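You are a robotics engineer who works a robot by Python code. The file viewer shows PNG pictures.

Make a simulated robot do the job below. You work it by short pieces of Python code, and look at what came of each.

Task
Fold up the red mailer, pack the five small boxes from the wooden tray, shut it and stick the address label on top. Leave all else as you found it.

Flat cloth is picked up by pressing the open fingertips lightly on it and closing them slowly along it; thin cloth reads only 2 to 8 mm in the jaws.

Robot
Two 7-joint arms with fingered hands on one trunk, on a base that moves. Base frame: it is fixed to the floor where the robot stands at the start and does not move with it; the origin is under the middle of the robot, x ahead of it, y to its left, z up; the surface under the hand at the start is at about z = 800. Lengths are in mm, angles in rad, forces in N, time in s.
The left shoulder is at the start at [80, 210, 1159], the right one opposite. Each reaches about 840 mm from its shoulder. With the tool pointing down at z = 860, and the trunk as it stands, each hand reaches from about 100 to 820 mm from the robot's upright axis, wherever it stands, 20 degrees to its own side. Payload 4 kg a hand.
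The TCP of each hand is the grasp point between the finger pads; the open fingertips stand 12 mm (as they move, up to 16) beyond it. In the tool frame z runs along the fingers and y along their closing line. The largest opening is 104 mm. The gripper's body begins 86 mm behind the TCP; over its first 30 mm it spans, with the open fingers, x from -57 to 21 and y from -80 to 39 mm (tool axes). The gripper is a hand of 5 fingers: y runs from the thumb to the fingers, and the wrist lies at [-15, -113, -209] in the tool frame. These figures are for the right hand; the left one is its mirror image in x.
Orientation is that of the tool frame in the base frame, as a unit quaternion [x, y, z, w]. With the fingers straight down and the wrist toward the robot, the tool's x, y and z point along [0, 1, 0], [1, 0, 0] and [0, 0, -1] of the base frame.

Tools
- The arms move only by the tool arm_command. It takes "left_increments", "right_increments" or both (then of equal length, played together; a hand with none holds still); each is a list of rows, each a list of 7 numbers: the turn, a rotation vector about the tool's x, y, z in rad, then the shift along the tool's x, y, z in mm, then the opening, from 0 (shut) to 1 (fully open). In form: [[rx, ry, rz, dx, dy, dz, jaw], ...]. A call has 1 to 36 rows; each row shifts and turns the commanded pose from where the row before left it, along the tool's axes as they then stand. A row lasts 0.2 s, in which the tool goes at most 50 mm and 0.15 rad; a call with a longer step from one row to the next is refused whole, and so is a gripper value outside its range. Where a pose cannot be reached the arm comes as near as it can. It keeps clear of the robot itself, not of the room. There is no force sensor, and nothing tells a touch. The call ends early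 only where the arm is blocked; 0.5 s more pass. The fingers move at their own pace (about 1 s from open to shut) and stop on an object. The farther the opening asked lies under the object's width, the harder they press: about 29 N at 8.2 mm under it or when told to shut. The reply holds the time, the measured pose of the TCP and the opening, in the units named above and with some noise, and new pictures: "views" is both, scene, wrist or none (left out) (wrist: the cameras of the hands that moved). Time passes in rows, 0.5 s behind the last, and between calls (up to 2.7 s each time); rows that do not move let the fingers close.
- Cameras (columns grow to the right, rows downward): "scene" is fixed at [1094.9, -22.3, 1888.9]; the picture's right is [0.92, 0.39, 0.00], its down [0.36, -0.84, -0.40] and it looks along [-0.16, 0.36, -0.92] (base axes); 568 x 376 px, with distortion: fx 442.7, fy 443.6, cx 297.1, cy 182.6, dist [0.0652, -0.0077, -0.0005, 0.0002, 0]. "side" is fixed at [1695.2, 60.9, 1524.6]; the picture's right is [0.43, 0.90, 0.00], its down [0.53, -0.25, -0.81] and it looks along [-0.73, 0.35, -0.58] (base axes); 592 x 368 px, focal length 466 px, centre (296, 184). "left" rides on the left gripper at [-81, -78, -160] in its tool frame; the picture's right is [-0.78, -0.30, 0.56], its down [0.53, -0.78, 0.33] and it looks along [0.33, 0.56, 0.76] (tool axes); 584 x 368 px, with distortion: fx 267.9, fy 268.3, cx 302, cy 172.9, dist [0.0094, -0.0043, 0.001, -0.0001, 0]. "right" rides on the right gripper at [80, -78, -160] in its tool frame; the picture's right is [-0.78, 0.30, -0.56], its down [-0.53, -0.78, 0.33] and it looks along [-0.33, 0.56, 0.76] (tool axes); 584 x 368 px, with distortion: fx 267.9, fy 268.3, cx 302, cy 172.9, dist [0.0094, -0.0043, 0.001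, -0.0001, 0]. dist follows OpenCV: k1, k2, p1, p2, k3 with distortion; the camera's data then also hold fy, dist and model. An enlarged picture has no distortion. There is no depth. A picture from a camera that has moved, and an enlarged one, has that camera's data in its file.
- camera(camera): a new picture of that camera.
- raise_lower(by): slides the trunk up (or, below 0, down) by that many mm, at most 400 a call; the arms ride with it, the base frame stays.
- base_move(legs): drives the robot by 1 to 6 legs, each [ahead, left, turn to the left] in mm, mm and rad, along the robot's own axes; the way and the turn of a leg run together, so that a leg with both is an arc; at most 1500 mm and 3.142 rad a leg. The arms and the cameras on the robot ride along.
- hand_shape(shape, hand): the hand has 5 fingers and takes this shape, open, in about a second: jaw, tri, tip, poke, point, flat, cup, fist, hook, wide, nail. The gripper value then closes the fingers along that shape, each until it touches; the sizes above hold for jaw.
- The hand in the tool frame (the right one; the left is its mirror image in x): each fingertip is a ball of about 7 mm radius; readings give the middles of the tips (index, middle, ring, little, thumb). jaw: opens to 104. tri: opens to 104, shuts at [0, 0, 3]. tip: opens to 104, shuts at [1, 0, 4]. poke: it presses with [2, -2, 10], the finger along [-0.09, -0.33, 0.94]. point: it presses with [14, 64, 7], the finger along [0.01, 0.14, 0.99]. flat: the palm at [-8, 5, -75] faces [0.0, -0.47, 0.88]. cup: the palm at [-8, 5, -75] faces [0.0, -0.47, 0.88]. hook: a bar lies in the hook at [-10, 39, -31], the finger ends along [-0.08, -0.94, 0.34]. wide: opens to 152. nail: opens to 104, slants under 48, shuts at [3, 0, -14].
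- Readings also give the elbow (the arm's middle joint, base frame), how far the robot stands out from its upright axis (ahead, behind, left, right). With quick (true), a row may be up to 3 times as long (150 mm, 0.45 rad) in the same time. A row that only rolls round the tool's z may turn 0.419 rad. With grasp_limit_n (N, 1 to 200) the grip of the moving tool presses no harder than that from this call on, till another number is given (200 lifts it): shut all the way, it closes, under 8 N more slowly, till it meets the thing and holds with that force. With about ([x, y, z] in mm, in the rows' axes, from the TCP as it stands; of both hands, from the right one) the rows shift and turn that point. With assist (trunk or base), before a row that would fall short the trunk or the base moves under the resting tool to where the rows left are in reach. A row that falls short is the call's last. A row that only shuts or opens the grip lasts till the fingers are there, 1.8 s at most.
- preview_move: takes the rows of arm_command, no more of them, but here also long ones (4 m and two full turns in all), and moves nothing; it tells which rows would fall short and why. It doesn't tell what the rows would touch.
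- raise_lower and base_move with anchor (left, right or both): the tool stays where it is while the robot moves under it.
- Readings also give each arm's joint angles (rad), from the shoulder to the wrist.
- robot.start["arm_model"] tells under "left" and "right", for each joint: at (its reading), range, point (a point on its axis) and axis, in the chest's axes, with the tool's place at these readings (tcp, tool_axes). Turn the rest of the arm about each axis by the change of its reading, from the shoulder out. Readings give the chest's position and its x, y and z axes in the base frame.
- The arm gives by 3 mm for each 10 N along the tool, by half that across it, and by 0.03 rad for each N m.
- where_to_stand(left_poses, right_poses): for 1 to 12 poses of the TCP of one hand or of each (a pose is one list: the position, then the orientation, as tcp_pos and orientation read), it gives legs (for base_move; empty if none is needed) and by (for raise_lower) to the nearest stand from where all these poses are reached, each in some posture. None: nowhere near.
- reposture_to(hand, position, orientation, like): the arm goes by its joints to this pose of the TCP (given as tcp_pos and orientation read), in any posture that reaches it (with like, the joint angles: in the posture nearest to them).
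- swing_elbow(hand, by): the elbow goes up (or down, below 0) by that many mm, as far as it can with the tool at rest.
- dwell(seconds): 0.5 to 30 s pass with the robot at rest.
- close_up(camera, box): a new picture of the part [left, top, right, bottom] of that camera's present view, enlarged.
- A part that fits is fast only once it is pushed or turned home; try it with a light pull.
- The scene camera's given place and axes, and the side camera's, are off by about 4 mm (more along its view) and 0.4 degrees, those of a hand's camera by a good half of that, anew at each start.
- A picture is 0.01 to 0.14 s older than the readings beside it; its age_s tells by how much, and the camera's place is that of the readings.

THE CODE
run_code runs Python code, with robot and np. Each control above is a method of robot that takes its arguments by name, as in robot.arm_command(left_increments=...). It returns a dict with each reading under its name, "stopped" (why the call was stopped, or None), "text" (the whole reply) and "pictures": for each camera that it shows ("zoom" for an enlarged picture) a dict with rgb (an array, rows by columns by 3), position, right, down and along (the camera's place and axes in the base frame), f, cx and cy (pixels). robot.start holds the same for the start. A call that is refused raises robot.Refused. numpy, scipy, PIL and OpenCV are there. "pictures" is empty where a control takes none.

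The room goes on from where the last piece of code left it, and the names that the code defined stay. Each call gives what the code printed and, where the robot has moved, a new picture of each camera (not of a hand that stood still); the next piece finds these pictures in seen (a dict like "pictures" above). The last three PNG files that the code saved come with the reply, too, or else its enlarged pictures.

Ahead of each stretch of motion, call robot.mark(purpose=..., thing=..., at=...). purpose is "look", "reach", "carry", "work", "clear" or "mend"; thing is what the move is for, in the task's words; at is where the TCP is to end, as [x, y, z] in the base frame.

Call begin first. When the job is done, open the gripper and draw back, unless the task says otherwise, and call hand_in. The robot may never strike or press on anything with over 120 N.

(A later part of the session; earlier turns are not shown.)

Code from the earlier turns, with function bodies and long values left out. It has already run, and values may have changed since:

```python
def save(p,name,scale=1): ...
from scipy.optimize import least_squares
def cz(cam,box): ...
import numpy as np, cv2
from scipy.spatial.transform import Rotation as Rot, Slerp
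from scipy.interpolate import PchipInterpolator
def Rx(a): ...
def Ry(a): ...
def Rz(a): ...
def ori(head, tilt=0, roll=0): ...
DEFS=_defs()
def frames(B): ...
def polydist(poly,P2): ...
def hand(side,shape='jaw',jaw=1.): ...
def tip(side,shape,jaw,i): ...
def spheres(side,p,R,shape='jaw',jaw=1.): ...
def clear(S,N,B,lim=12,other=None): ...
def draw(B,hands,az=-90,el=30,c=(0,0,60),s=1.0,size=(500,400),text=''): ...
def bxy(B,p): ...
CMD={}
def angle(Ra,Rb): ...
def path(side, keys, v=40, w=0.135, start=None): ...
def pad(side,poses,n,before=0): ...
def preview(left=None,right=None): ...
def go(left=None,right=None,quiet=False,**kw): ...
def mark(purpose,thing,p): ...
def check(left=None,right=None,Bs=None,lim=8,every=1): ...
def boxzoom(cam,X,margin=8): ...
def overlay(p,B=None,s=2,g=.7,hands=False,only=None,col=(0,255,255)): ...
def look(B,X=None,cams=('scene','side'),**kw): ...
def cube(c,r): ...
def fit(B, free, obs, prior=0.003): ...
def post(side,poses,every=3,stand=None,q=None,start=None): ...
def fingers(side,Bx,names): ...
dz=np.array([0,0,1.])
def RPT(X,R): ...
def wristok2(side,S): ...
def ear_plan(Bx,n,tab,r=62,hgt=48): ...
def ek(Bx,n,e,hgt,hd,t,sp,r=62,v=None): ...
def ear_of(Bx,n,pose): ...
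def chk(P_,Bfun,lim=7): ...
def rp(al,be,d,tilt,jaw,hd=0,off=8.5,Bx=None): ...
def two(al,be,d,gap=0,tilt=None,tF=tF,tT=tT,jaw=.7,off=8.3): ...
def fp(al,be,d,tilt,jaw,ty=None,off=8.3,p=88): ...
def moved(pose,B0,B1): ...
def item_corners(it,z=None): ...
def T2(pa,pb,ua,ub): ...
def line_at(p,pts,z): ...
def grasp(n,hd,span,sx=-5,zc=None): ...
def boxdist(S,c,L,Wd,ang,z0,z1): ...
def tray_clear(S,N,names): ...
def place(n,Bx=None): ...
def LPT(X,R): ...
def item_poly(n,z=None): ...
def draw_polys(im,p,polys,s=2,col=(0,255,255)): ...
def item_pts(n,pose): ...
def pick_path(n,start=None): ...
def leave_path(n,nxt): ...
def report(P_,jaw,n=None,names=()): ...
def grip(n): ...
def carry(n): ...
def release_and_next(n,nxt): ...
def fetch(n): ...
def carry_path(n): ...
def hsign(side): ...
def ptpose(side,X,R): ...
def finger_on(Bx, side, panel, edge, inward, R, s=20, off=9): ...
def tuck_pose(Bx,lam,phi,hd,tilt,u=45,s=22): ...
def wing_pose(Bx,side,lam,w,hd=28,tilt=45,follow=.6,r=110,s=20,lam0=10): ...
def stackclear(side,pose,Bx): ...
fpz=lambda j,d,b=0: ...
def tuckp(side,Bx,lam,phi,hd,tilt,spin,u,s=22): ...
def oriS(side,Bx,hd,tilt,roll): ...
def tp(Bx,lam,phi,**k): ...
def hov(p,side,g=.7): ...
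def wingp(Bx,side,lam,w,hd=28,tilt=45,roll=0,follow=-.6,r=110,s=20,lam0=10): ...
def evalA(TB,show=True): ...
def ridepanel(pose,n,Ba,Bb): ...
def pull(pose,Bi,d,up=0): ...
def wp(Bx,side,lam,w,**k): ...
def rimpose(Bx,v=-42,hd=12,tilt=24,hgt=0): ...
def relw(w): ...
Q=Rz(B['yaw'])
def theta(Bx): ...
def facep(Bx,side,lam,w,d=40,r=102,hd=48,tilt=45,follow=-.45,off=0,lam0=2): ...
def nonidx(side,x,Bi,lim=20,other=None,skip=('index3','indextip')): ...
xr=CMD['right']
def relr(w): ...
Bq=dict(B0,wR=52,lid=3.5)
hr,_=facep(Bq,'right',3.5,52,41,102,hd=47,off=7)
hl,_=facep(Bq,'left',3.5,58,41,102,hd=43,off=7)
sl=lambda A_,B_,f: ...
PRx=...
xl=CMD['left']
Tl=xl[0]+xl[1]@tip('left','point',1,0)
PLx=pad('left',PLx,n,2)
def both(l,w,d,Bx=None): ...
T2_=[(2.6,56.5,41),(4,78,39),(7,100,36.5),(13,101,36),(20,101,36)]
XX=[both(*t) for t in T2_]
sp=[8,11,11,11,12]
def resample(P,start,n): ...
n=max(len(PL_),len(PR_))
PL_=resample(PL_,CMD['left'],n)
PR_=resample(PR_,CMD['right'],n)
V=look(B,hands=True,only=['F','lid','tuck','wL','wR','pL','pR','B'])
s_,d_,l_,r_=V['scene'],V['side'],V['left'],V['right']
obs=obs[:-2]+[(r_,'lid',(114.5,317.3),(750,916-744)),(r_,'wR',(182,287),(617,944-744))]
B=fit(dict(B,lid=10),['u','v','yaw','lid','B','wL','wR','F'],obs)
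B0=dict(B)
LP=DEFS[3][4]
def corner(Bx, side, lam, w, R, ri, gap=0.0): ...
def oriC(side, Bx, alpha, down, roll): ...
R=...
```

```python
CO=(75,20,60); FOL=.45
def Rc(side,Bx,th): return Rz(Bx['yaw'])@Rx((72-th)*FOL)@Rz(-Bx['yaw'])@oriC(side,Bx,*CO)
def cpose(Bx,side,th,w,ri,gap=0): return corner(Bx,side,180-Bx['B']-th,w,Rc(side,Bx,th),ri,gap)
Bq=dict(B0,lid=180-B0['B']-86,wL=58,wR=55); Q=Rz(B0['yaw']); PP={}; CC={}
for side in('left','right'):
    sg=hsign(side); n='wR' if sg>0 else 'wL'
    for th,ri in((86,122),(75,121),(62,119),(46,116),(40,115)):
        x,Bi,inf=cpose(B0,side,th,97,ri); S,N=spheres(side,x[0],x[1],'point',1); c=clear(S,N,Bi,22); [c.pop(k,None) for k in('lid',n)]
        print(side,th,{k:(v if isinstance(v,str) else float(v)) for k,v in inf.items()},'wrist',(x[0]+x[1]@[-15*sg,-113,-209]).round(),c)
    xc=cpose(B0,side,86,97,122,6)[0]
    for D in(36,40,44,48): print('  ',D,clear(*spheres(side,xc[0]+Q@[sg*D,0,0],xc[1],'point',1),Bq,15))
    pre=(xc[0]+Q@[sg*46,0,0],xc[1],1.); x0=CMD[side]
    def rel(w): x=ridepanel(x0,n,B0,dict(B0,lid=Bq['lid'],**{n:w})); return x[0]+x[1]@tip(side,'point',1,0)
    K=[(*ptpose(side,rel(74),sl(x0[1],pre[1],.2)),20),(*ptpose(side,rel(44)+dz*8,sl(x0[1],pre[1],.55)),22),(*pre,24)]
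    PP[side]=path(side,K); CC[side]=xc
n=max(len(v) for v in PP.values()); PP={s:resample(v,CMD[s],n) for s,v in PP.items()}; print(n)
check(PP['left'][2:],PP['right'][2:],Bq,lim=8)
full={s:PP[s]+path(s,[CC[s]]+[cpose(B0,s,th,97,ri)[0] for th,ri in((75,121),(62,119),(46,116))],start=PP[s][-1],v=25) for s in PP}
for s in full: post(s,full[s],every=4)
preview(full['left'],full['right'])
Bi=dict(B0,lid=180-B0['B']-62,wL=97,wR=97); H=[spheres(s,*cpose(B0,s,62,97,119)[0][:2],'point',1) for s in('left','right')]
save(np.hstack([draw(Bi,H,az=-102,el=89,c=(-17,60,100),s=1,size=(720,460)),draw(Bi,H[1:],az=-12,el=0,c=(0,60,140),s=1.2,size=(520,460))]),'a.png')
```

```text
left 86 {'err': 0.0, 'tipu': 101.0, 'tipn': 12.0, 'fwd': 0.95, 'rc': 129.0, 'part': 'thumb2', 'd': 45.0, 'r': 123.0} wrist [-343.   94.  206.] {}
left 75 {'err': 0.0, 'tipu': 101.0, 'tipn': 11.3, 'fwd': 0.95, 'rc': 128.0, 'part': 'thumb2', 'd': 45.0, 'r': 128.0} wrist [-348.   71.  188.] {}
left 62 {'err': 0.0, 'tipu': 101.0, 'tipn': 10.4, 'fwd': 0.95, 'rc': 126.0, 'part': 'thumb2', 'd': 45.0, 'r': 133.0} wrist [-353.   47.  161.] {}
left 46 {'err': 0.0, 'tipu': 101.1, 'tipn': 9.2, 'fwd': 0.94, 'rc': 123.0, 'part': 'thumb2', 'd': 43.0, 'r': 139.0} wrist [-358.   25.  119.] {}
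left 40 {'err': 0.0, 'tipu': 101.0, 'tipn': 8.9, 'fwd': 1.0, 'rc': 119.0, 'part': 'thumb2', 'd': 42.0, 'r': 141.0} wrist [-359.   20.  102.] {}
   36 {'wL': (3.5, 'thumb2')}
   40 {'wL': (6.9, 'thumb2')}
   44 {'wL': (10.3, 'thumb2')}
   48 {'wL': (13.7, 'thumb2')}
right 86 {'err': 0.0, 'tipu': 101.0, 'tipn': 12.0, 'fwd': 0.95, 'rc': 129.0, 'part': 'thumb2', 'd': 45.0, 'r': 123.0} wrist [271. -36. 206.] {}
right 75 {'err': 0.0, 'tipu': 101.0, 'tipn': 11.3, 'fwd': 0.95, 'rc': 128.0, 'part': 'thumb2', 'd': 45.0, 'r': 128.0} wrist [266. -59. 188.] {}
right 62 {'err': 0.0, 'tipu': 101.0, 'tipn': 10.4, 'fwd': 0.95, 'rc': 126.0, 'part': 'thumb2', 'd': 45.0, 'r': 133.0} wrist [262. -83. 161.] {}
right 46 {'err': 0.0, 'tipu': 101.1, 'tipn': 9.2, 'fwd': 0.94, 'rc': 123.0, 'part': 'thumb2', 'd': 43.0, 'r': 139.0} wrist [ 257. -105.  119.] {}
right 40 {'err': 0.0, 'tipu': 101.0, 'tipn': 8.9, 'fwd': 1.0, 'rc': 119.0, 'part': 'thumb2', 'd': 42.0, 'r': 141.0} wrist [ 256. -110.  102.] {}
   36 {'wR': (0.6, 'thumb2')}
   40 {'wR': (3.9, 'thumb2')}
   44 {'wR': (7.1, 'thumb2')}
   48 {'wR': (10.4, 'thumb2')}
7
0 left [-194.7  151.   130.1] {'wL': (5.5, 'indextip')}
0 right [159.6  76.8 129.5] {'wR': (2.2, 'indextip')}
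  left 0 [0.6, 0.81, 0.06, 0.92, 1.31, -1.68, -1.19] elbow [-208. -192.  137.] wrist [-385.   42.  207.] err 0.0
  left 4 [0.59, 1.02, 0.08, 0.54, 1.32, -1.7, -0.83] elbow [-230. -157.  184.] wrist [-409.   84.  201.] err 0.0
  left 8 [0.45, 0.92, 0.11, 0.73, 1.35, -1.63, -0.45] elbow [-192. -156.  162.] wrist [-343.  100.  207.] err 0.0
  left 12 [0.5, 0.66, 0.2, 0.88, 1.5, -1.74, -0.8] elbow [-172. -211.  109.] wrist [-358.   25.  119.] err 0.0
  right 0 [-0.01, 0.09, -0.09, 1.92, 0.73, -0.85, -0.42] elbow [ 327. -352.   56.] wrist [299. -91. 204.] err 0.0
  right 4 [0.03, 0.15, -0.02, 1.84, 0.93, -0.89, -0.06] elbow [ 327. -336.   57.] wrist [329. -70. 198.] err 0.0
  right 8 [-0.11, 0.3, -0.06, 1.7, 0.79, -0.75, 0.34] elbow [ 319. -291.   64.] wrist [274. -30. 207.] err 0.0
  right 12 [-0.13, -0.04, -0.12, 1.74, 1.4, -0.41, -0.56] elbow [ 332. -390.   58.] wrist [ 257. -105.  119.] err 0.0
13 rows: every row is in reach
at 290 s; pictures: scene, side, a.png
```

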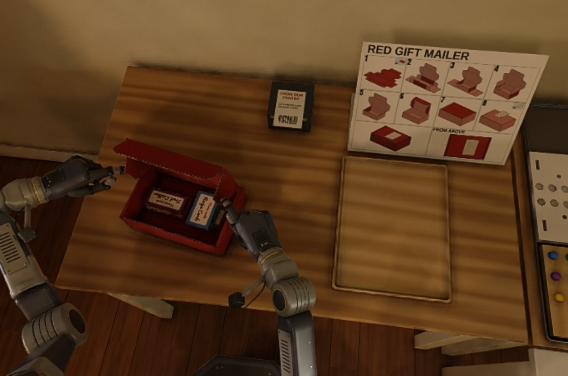

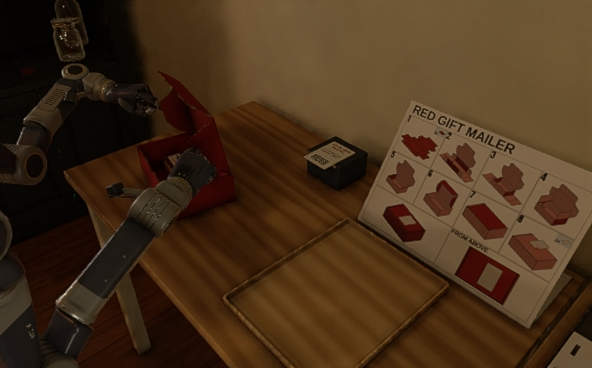

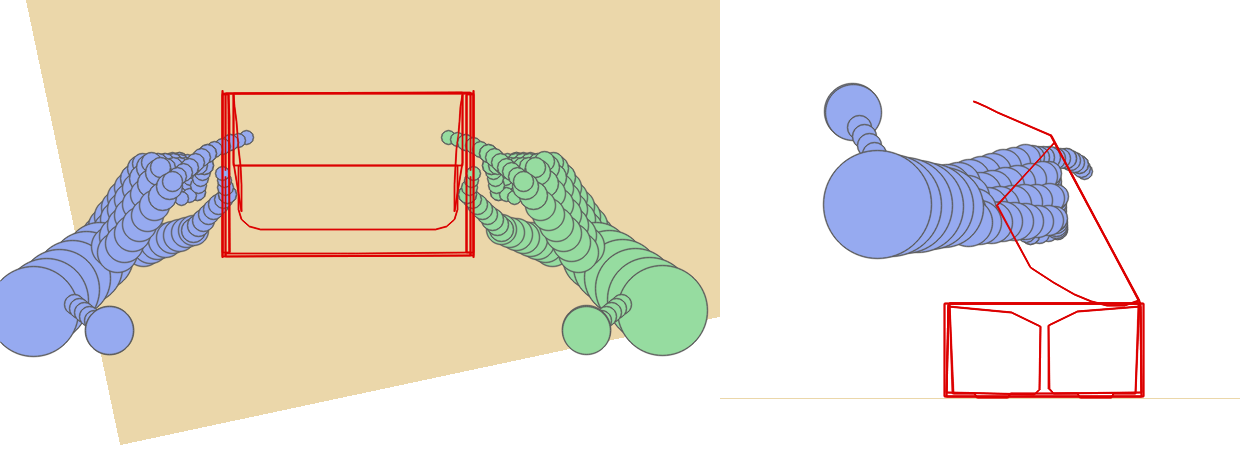

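```python
FOL=.55
def Rc(side,Bx,th): return Rz(Bx['yaw'])@Rx((68-th)*FOL)@Rz(-Bx['yaw'])@oriC(side,Bx,*CO)
RI=lambda th:np.interp(th,[40,86],[104,113])
PP={};PI={}
for side in('left','right'):
    sg=hsign(side); n='wR' if sg>0 else 'wL'
    for th in(84,62,46):
        x,Bi,inf=cpose(B0,side,th,97,RI(th)); print(side,th,{k:(v if isinstance(v,str) else float(v)) for k,v in inf.items()},(x[0]+x[1]@[-15*sg,-113,-209]).round())
    xc=cpose(B0,side,86,97,RI(86),6)[0]; pre=(xc[0]+Q@[sg*(43 if sg>0 else 40),0,0],xc[1],1.); x0=CMD[side]
    def rel(w): x=ridepanel(x0,n,B0,dict(B0,lid=Bq['lid'],**{n:w})); return x[0]+x[1]@tip(side,'point',1,0)
    K=[(*ptpose(side,rel(72),sl(x0[1],pre[1],.2)),20),(*ptpose(side,rel(42)+dz*5,sl(x0[1],pre[1],.55)),22),(*pre,24)]
    PP[side]=path(side,K); xe=cpose(B0,side,82,98,RI(82),0)[0]
    PI[side]=path(side,[(xc[0]+Q@[sg*9,0,0],xc[1],1.,15),(*xe,9)],start=pre)
n=max(len(v) for v in PP.values()); PP={s:resample(v,CMD[s],n) for s,v in PP.items()}
m=max(len(v) for v in PI.values()); PI={s:resample(v,PP[s][-1],m) for s,v in PI.items()}
check(PP['left'][2:],PP['right'][2:],Bq,lim=8); preview(PP['left']+PI['left'],PP['right']+PI['right'])
mark('mend','red mailer wings and lid',PI['right'][-1][0]); go(PP['left']+PI['left'],PP['right']+PI['right'])
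B=dict(B0,lid=180-B0['B']-82,wL=96,wR=96)
def look4():
    global V
    V=look(B,hands=True,only=['F','lid','tuck','wL','wR','pL','pR','B'])
    V['left']=cz('left',[0,0,583,367]); V['right']=cz('right',[0,0,583,367])
    save(np.vstack([overlay(V[k],B,g=.6,hands=True,only=['lid','tuck','wL','wR','F']) for k in('left','right')]),'c.png')
look4(); fingers('left',B,['wL','lid']); fingers('right',B,['wR','lid'])
```

```text
left 84 {'err': 0.0, 'tipu': 101.0, 'tipn': 11.5, 'fwd': 0.95, 'rc': 120.0, 'part': 'thumb2', 'd': 45.0, 'r': 118.0} [-344.   91.  205.]
left 62 {'err': 0.0, 'tipu': 101.0, 'tipn': 10.2, 'fwd': 0.95, 'rc': 116.0, 'part': 'thumb2', 'd': 45.0, 'r': 124.0} [-352.   52.  155.]
left 46 {'err': 0.0, 'tipu': 101.2, 'tipn': 9.2, 'fwd': 0.94, 'rc': 113.0, 'part': 'thumb2', 'd': 43.0, 'r': 128.0} [-356.   33.  110.]
right 84 {'err': 0.0, 'tipu': 101.0, 'tipn': 11.5, 'fwd': 0.95, 'rc': 120.0, 'part': 'thumb2', 'd': 45.0, 'r': 118.0} [271. -39. 205.]
right 62 {'err': 0.0, 'tipu': 101.0, 'tipn': 10.2, 'fwd': 0.95, 'rc': 116.0, 'part': 'thumb2', 'd': 45.0, 'r': 124.0} [262. -78. 155.]
right 46 {'err': 0.0, 'tipu': 101.2, 'tipn': 9.2, 'fwd': 0.94, 'rc': 113.0, 'part': 'thumb2', 'd': 43.0, 'r': 128.0} [259. -97. 110.]
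0 left [-194.6  150.2  128.3] {'wL': (3.3, 'indextip')}
0 right [159.1  76.  127.7] {'wR': (-0.3, 'indextip')}
5 left [-158.6  179.9  163.2] {'wL': (6.8, 'thumb2')}
5 right [140.3 116.6 163.2] {'wR': (6.1, 'thumb2')}
13 rows: every row is in reach
left at [-120.7  159.6  158.8] off [-0.1  0.7 -0.9] rot 0.012 w 0.1 q [0.46, 0.87, 0.13, 0.81, 1.33, -1.66, -0.42] elbow [-185.6 -168.8  148.6]
right at [ 94.9 113.7 160.9] off [0.7 0.3 1.2] rot 0.008 w 0.1 q [-0.13, 0.25, -0.06, 1.74, 0.75, -0.74, 0.39] elbow [ 323.6 -304.6   61.4]
clock 293.3 stand [ 114.2 -438.6   90.1   -2. ]
tips [[-15.1, 63.3, -0.1], [9.4, -7.2, -57.2], [24.4, -9.9, -62.7], [37.0, -9.8, -67.1], [-16.9, 31.0, -28.4]] w 0.1
wL [[-105.9, 270.1, 15.3], [-164.6, 260.4, -57.4], [-163.6, 248.8, -68.7], [-160.5, 239.3, -77.6], [-135.4, 278.2, -14.9]]
lid [[-100.2, 270.1, -10.2], [-166.4, 260.4, 55.9], [-177.7, 248.8, 56.0], [-186.8, 239.3, 53.8], [-127.1, 278.2, 22.3]]
tips [[14.2, 64.6, 0.3], [-8.9, -7.2, -58.1], [-24.8, -10.2, -64.0], [-36.4, -9.7, -67.3], [16.9, 30.7, -27.8]] w 0.1
wR [[104.2, 270.9, 15.3], [164.4, 263.8, -58.3], [163.5, 251.6, -70.4], [160.4, 242.6, -77.9], [135.4, 279.9, -14.5]]
lid [[100.3, 270.9, -11.8], [167.3, 263.8, 55.7], [179.4, 251.6, 56.1], [187.2, 242.6, 53.8], [126.8, 279.9, 22.3]]
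at 293 s; pictures: scene, right, left, side, a.png, b.png, c.png
```

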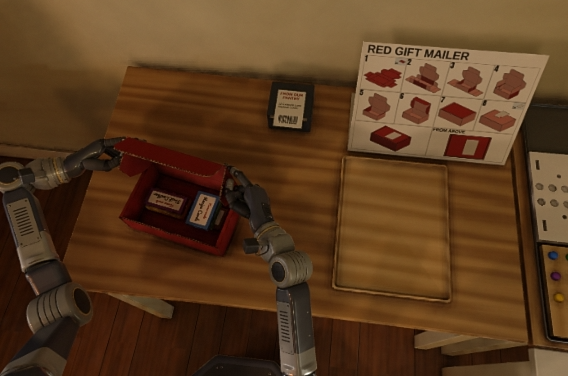

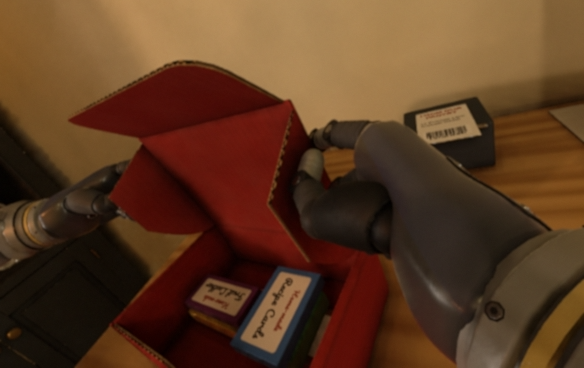

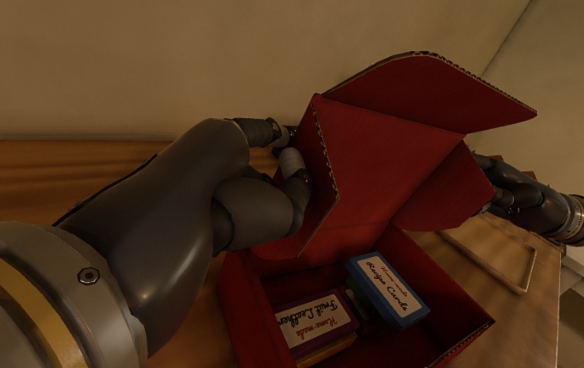

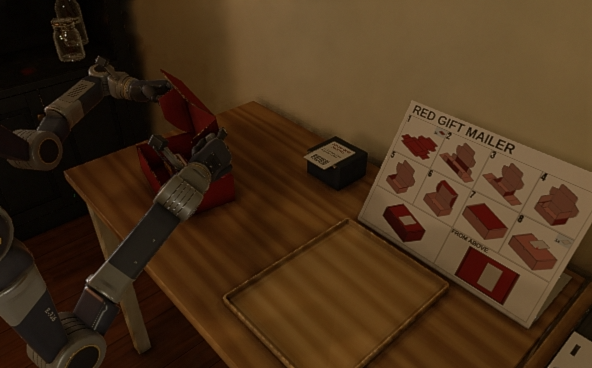

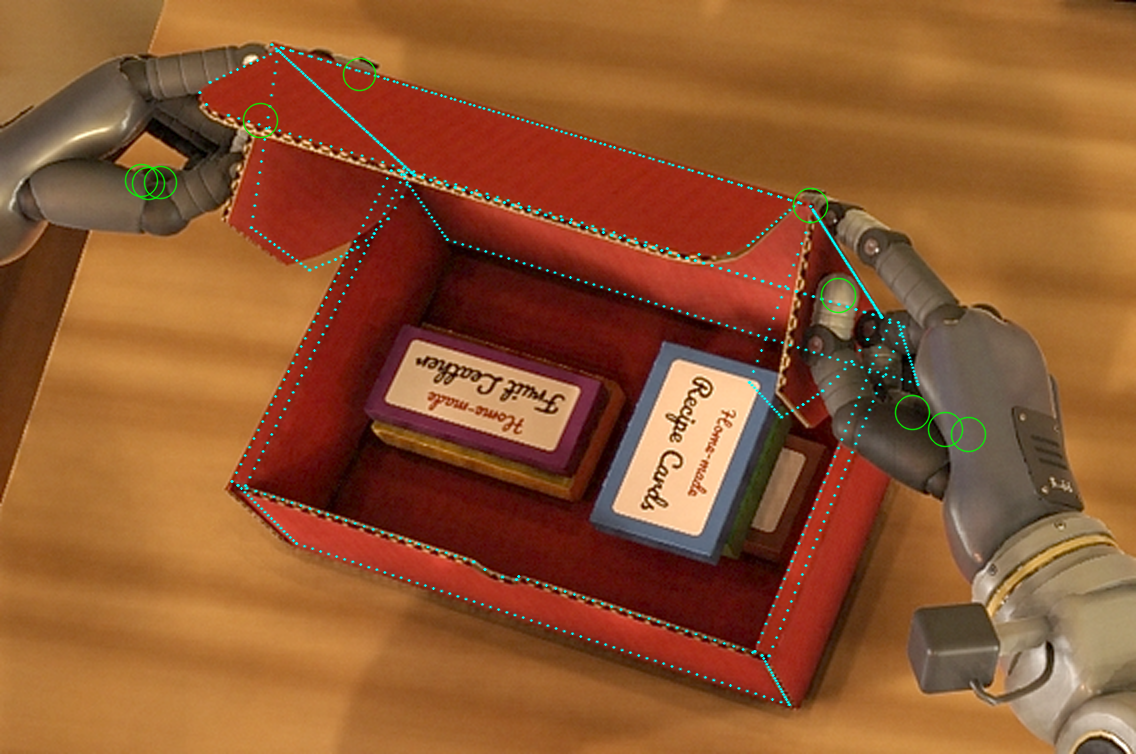

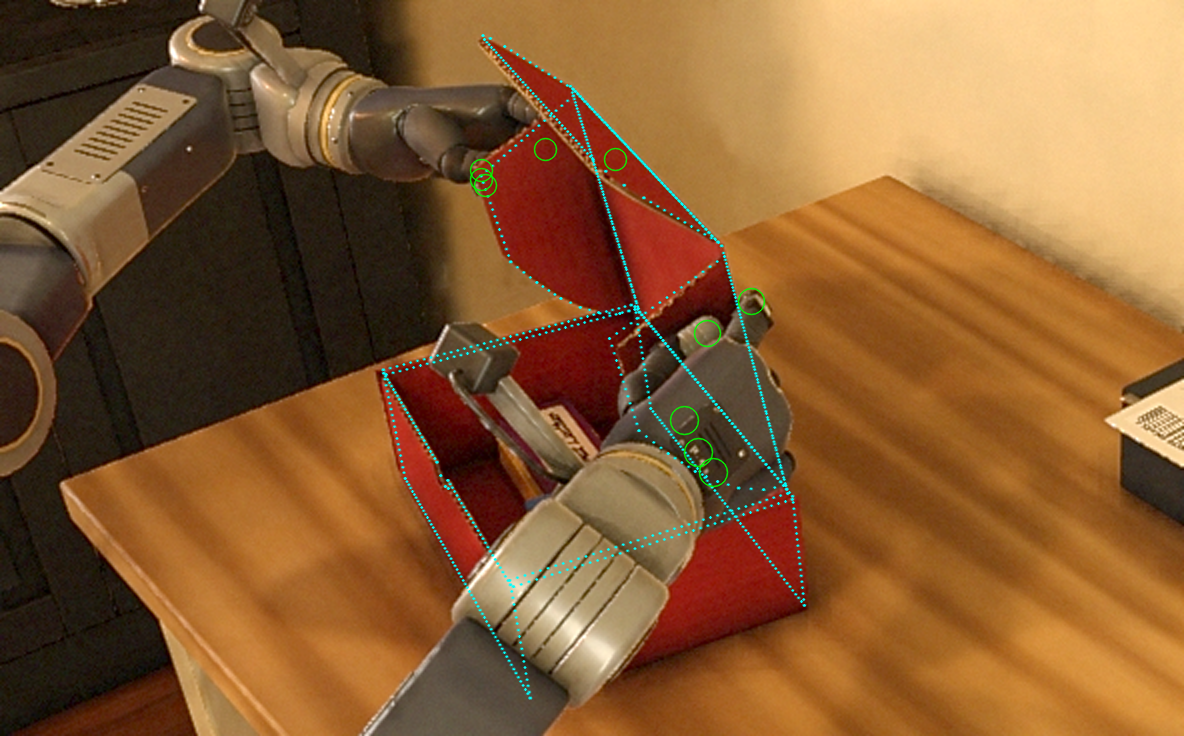

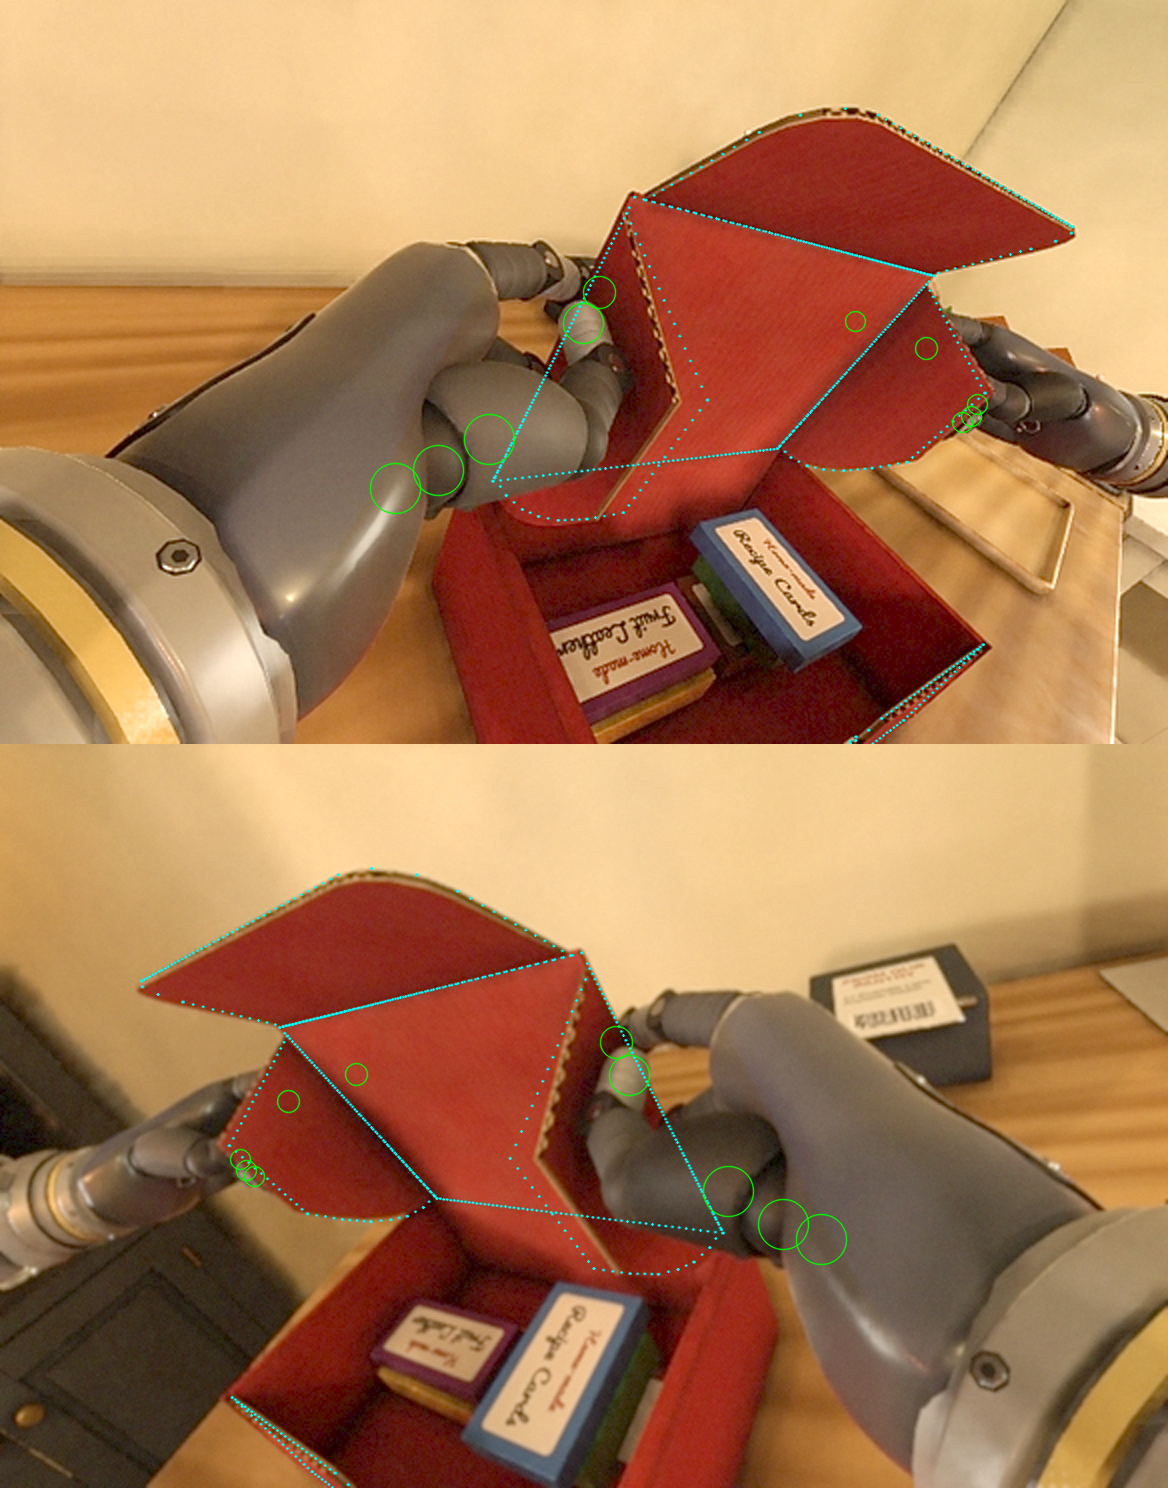

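```python
s_,d_,l_,r_=V['scene'],V['side'],V['left'],V['right']
obs=[(s_,'wL',(-182,228),(288,264)),(s_,'wL',(-182,287),(226,220)),(s_,'lid',(-114.5,317.3),(271,44)),(s_,'F',(-122.3,-158),(236,485)),(s_,'F',(122.3,-158),(762,654)),(s_,'base',(125.3,-83),(795,708)),(s_,'wR',(182,287),(779,391)),(s_,'wR',(182,228),(812,426)),
     (d_,'lid',(114.5,317.3),(722,246)),(d_,'F',(-122.3,-158),(381,371)),(d_,'base',(125.3,83),(803,607)),(d_,'wR',(182,287),(617,346)),
     (l_,'lid',(-114.5,317.3),(633,193)),(l_,'wL',(-182,287),(678,399)),(l_,'wL',(-182,228),(598,520)),(r_,'lid',(114.5,317.3),(581,951-744)),(r_,'wR',(182,287),(539,1155-744)),(r_,'wR',(182,228),(616,1271-744))]
B=fit(dict(B,wL=85,wR=85),['u','v','yaw','lid','B','wL','wR','F'],obs); B1=dict(B); print(theta(B))
def cp2(side,th,inw):
    x=cpose(B0,side,th,98,RI(th),0)[0]; return (x[0]-Q@[hsign(side)*inw,0,0],x[1],1.)
PP={s:path(s,[(*cp2(s,79,6.5),5),(*cp2(s,70,7),11)]) for s in('left','right')}
n=max(len(v) for v in PP.values()); PP={s:resample(v,CMD[s],n) for s,v in PP.items()}; print(n)
mark('work','red mailer wings and lid',PP['right'][-1][0]); go(PP['left'],PP['right'])
B=dict(B1,lid=180-B1['B']-70,wL=96,wR=96)
look4(); fingers('left',B,['wL','lid']); fingers('right',B,['wR','lid'])
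```

```text
{'u': -17.6, 'v': 117.4, 'yaw': -11.8, 'lid': 7.3, 'B': 90.3, 'wL': 87.1, 'wR': 85.3, 'F': 91.8} res mm [1.4 0.2 0.4 0.3 0.5 1.8 0.6 1.6 0.8 1.3 2.4 1.  0.9 1.2 1.1 0.2 0.6 1.8]
82.35320892507772
4
left at [-120.5  139.1  149.1] off [-2.7  0.4  1.6] rot 0.016 w 0.1 q [0.46, 0.77, 0.17, 0.9, 1.39, -1.68, -0.52] elbow [-174.1 -186.4  127.5]
right at [ 86.4  96.8 152.2] off [3.  0.6 4.7] rot 0.009 w 0.1 q [-0.15, 0.16, -0.09, 1.76, 0.83, -0.58, 0.21] elbow [ 327.1 -333.2   54.4]
clock 294.6 stand [ 114.2 -438.6   90.1   -1.9]
tips [[-14.3, 63.9, -0.7], [9.4, -7.2, -57.2], [24.4, -9.9, -62.7], [37.0, -9.8, -67.1], [-17.7, 31.3, -29.2]] w 0.1
wL [[-105.7, 269.7, 19.1], [-166.1, 266.9, -52.6], [-166.2, 255.4, -64.0], [-164.0, 245.8, -73.0], [-134.8, 282.5, -10.4]]
lid [[-96.4, 269.7, -10.8], [-161.5, 266.9, 56.8], [-172.8, 255.4, 58.1], [-182.0, 245.8, 56.9], [-122.7, 282.5, 21.3]]
tips [[15.5, 62.7, 0.4], [-8.9, -7.2, -58.1], [-24.8, -10.2, -64.0], [-36.4, -9.7, -67.3], [17.8, 30.7, -27.0]] w 0.1
wR [[105.0, 272.8, 20.0], [163.8, 270.5, -53.8], [164.0, 258.3, -66.0], [161.7, 249.2, -73.6], [133.6, 284.2, -8.9]]
lid [[95.6, 272.8, -11.5], [162.9, 270.5, 54.6], [175.0, 258.3, 56.2], [182.8, 249.2, 54.6], [121.4, 284.2, 19.9]]
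at 295 s; pictures: scene, right, left, side, a.png, b.png, c.png
```

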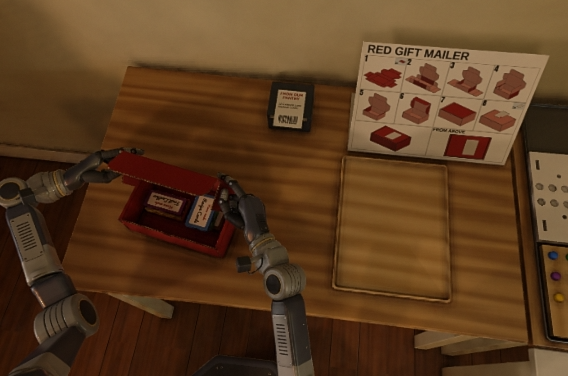

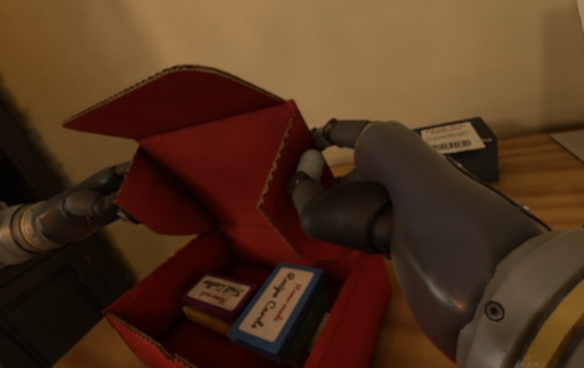

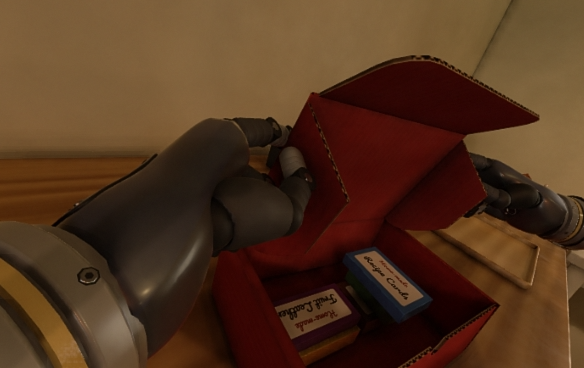

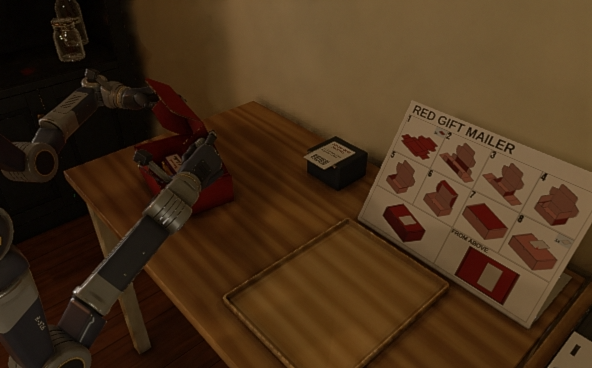

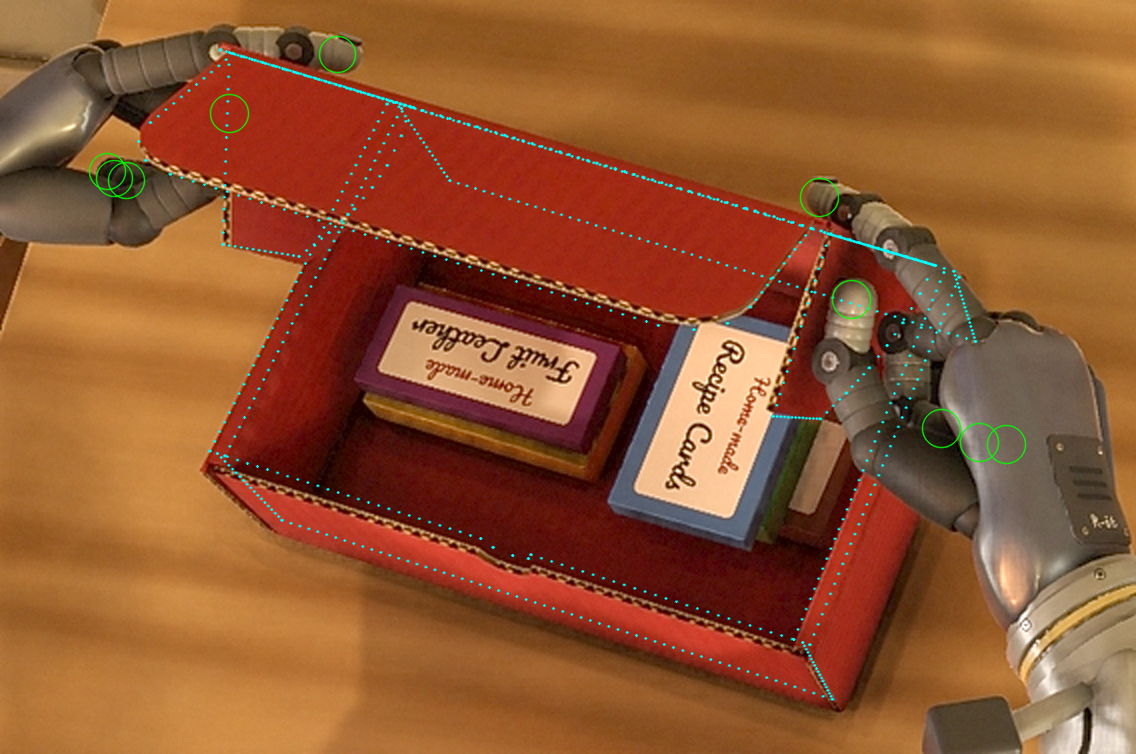

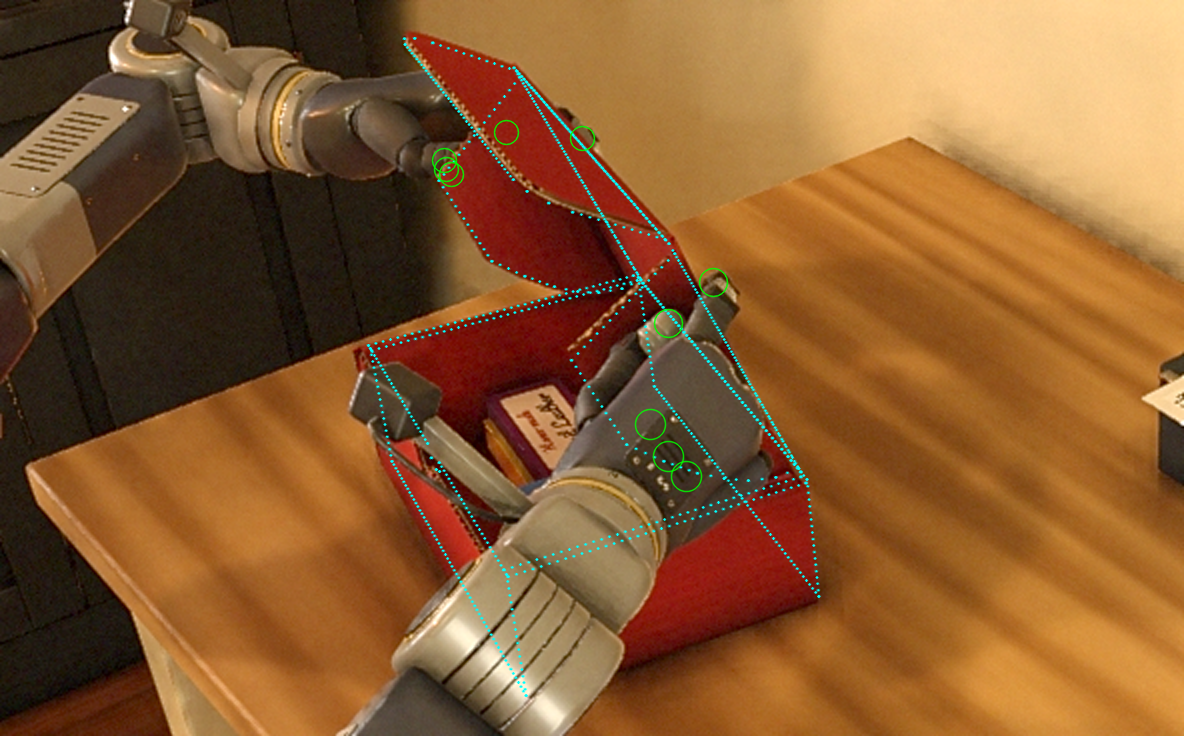

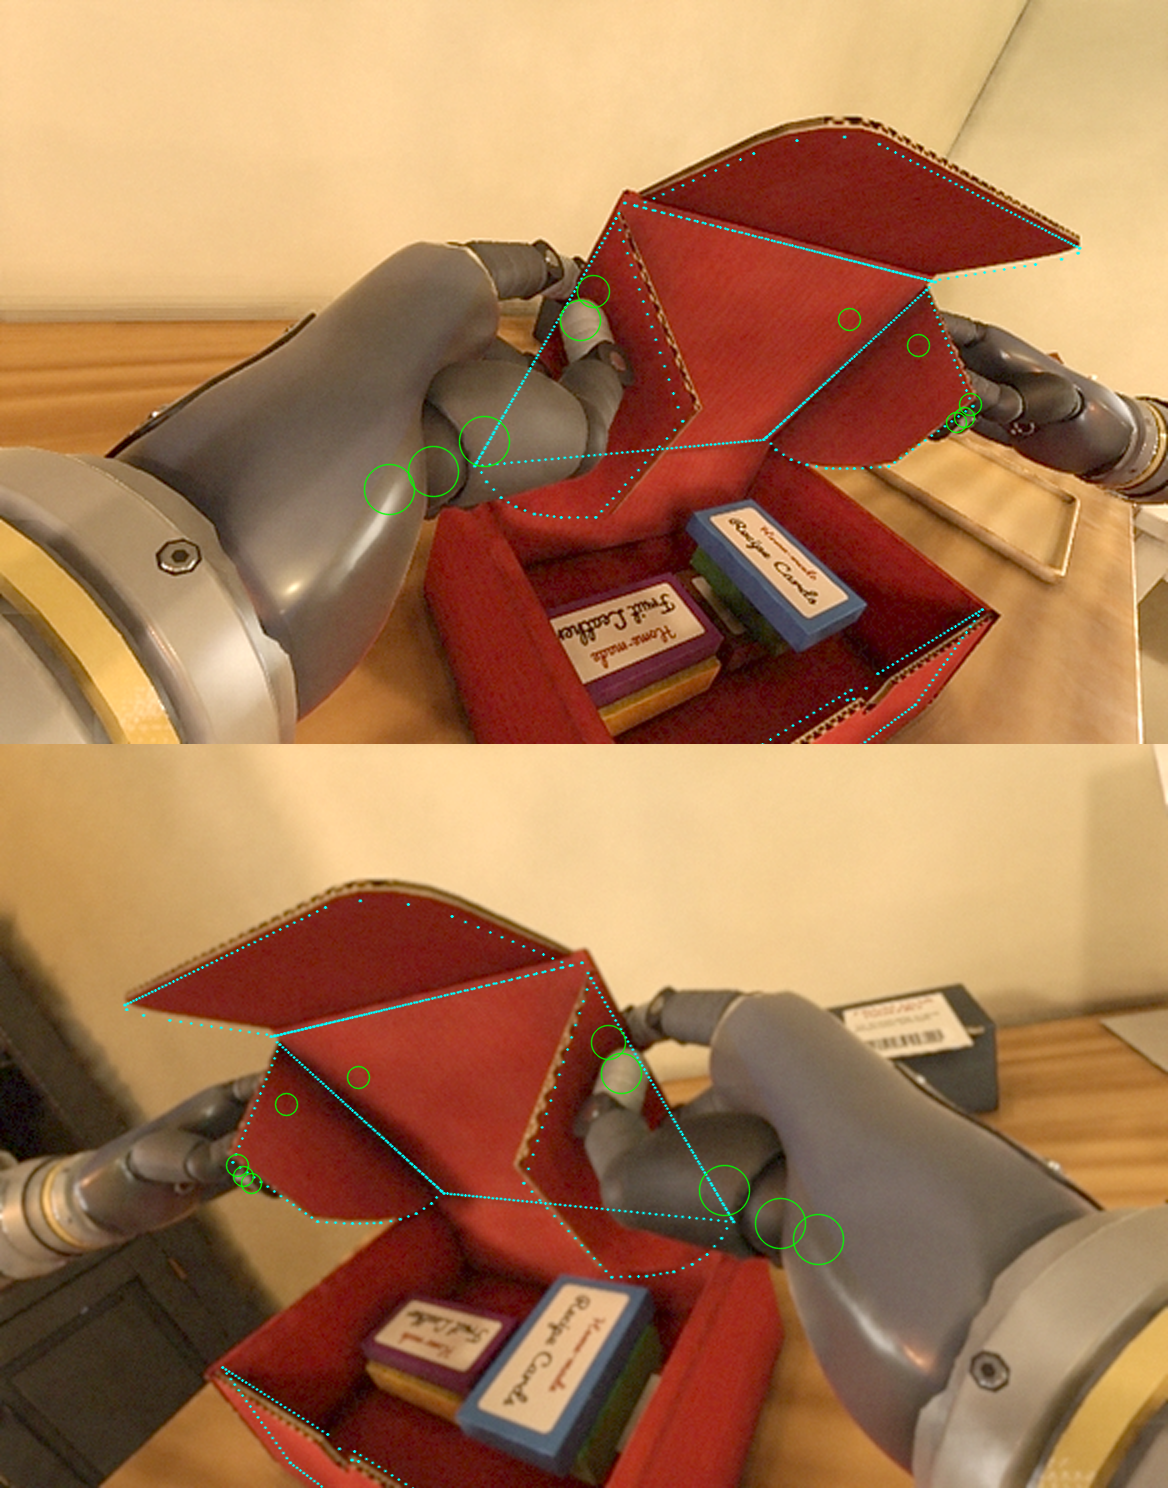

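```python
s_,d_,l_,r_=V['scene'],V['side'],V['left'],V['right']
obs=[(s_,'wL',(-182,287),(227,245)),(s_,'lid',(-114.5,317.3),(222,46)),(s_,'lid',(114.5,317.3),(826,220)),(s_,'F',(-122.3,-158),(213,469)),(s_,'F',(122.3,-158),(803,655)),(s_,'base',(125.3,-83),(838,710)),(s_,'wR',(182,287),(771,411)),
     (d_,'lid',(114.5,317.3),(674,238)),(d_,'F',(-122.3,-158),(358,353)),(d_,'base',(125.3,83),(817,600)),(d_,'wR',(182,287),(569,348)),(d_,'sR',(202.5,83),(806,483)),
     (l_,'lid',(-114.5,317.3),(627,191)),(l_,'wL',(-182,287),(698,406)),(l_,'F',(122.3,-158),(996,614)),(r_,'lid',(114.5,317.3),(586,951-744)),(r_,'wR',(182,287),(516,1163-744)),(r_,'F',(-122.3,-158),(211,1372-744))]
B=fit(dict(B,rx=0,z=0),['u','v','yaw','lid','B','wL','wR','F'],obs); print(theta(B))
Bx=fit(dict(B),['u','v','yaw','lid','B','wL','wR','F','rx','z'],obs)
save(overlay(boxzoom('side',cube(bxy(B,[125,50,45]),[20,50,48])),B,only=['sR','base'],g=.6),'a.png')
```

```text
{'u': -17.5, 'v': 113.1, 'yaw': -11.5, 'lid': 14.6, 'B': 92.1, 'wL': 98.6, 'wR': 97.0, 'F': 90.7} res mm [0.9 1.1 1.  0.  0.6 1.5 0.6 0.4 0.8 0.7 0.5 0.6 0.9 1.1 2.4 0.2 0.9 3.1]
73.28174708283625
{'u': -17.1, 'v': 112.7, 'yaw': -11.5, 'lid': 15.8, 'B': 91.6, 'wL': 98.2, 'wR': 97.3, 'F': 90.6, 'rx': -0.3, 'z': 1.0} res mm [0.9 1.  1.3 0.4 0.6 1.6 0.6 0.4 1.6 0.5 0.5 0.8 0.8 1.  1.1 0.3 0.9 2.3]
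at 295 s; pictures: a.png
```

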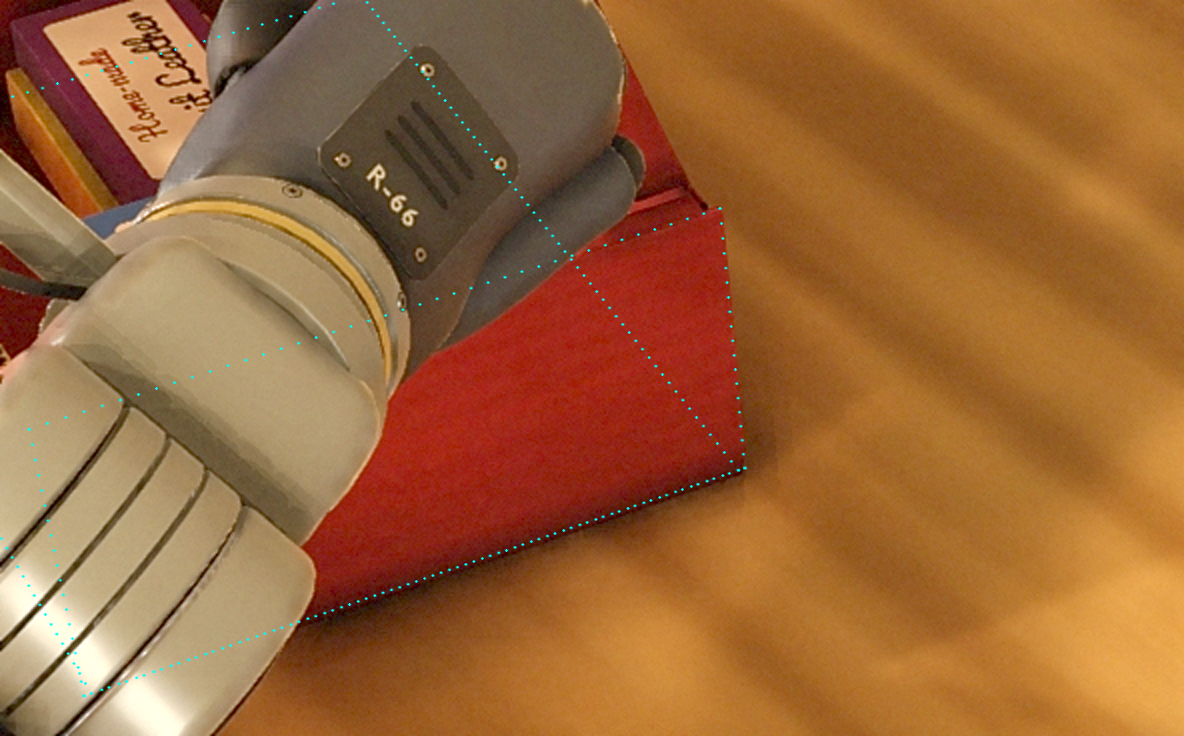

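```python
B1=dict(B); Bprev=dict(B0); B0=dict(B1,B=91.5); Q=Rz(B0['yaw'])
PP={}
for s in('left','right'):
    K=[(*cp2(s,th,7),13) for th in(63,53,43)]; PP[s]=path(s,K)
    x=K[-1]; S,N=spheres(s,x[0],x[1],'point',1); c=clear(S,N,dict(B0,lid=180-91.5-43,wL=97,wR=97),25); print(s,x[0],c,(x[0]+x[1]@[-15*hsign(s),-113,-209]).round())
n=max(len(v) for v in PP.values()); PP={s:resample(v,CMD[s],n) for s,v in PP.items()}; print(n); preview(PP['left'],PP['right'])
mark('work','red mailer wings and lid',PP['right'][-1][0]); go(PP['left'],PP['right'])
B=dict(B0,lid=180-B0['B']-44,wL=96,wR=96)
look4(); fingers('left',B,['wL','lid']); fingers('right',B,['wR','lid'])
```

```text
left [-125.1  101.   106.1] {'lid': (-1.8, 'index2'), 'wL': (-7.7, 'thumb2')} [-349.   20.  102.]
right [ 77.   60.  106.1] {'lid': (-1.8, 'index2'), 'wR': (-7.7, 'thumb2')} [ 252. -101.  102.]
5
5 rows: every row is in reach
left at [-127.1  101.2  107.9] off [-2.   0.2  1.8] rot 0.019 w 95.9 q [0.48, 0.63, 0.24, 0.88, 1.51, -1.74, -0.86] elbow [-160.4 -214.7  104.4]
right at [ 80.7  59.1 111.2] off [ 3.7 -0.9  5.1] rot 0.015 w 0.1 q [-0.14, -0.03, -0.14, 1.69, 1.61, -0.39, -0.8] elbow [ 333.9 -391.2   56. ]
clock 296.1 stand [ 114.1 -438.7   90.1   -1.5]
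tips [[-14.3, 62.9, 0.5], [9.4, -7.2, -57.2], [24.4, -9.9, -62.7], [37.0, -9.8, -67.1], [-18.6, 30.0, -25.4]] w 95.9
wL [[-110.1, 265.0, 19.7], [-168.8, 275.5, -52.8], [-171.0, 264.4, -64.4], [-170.6, 254.8, -73.7], [-137.2, 283.4, -6.7]]
lid [[-95.4, 265.0, -6.4], [-161.3, 275.5, 59.5], [-172.7, 264.4, 63.0], [-181.9, 254.8, 63.5], [-118.8, 283.4, 23.3]]
tips [[13.9, 63.0, 0.4], [-8.9, -7.2, -58.1], [-24.8, -10.2, -64.0], [-36.4, -9.7, -67.3], [16.5, 29.7, -26.1]] w 0.1
wR [[107.4, 266.3, 18.0], [165.7, 278.0, -55.1], [168.3, 266.3, -67.4], [167.8, 257.0, -75.1], [134.6, 283.6, -10.0]]
lid [[97.3, 266.3, -8.9], [163.9, 278.0, 56.7], [175.9, 266.3, 60.5], [183.6, 257.0, 60.8], [122.3, 283.6, 21.0]]
at 296 s; pictures: scene, right, left, side, a.png, b.png, c.png
```

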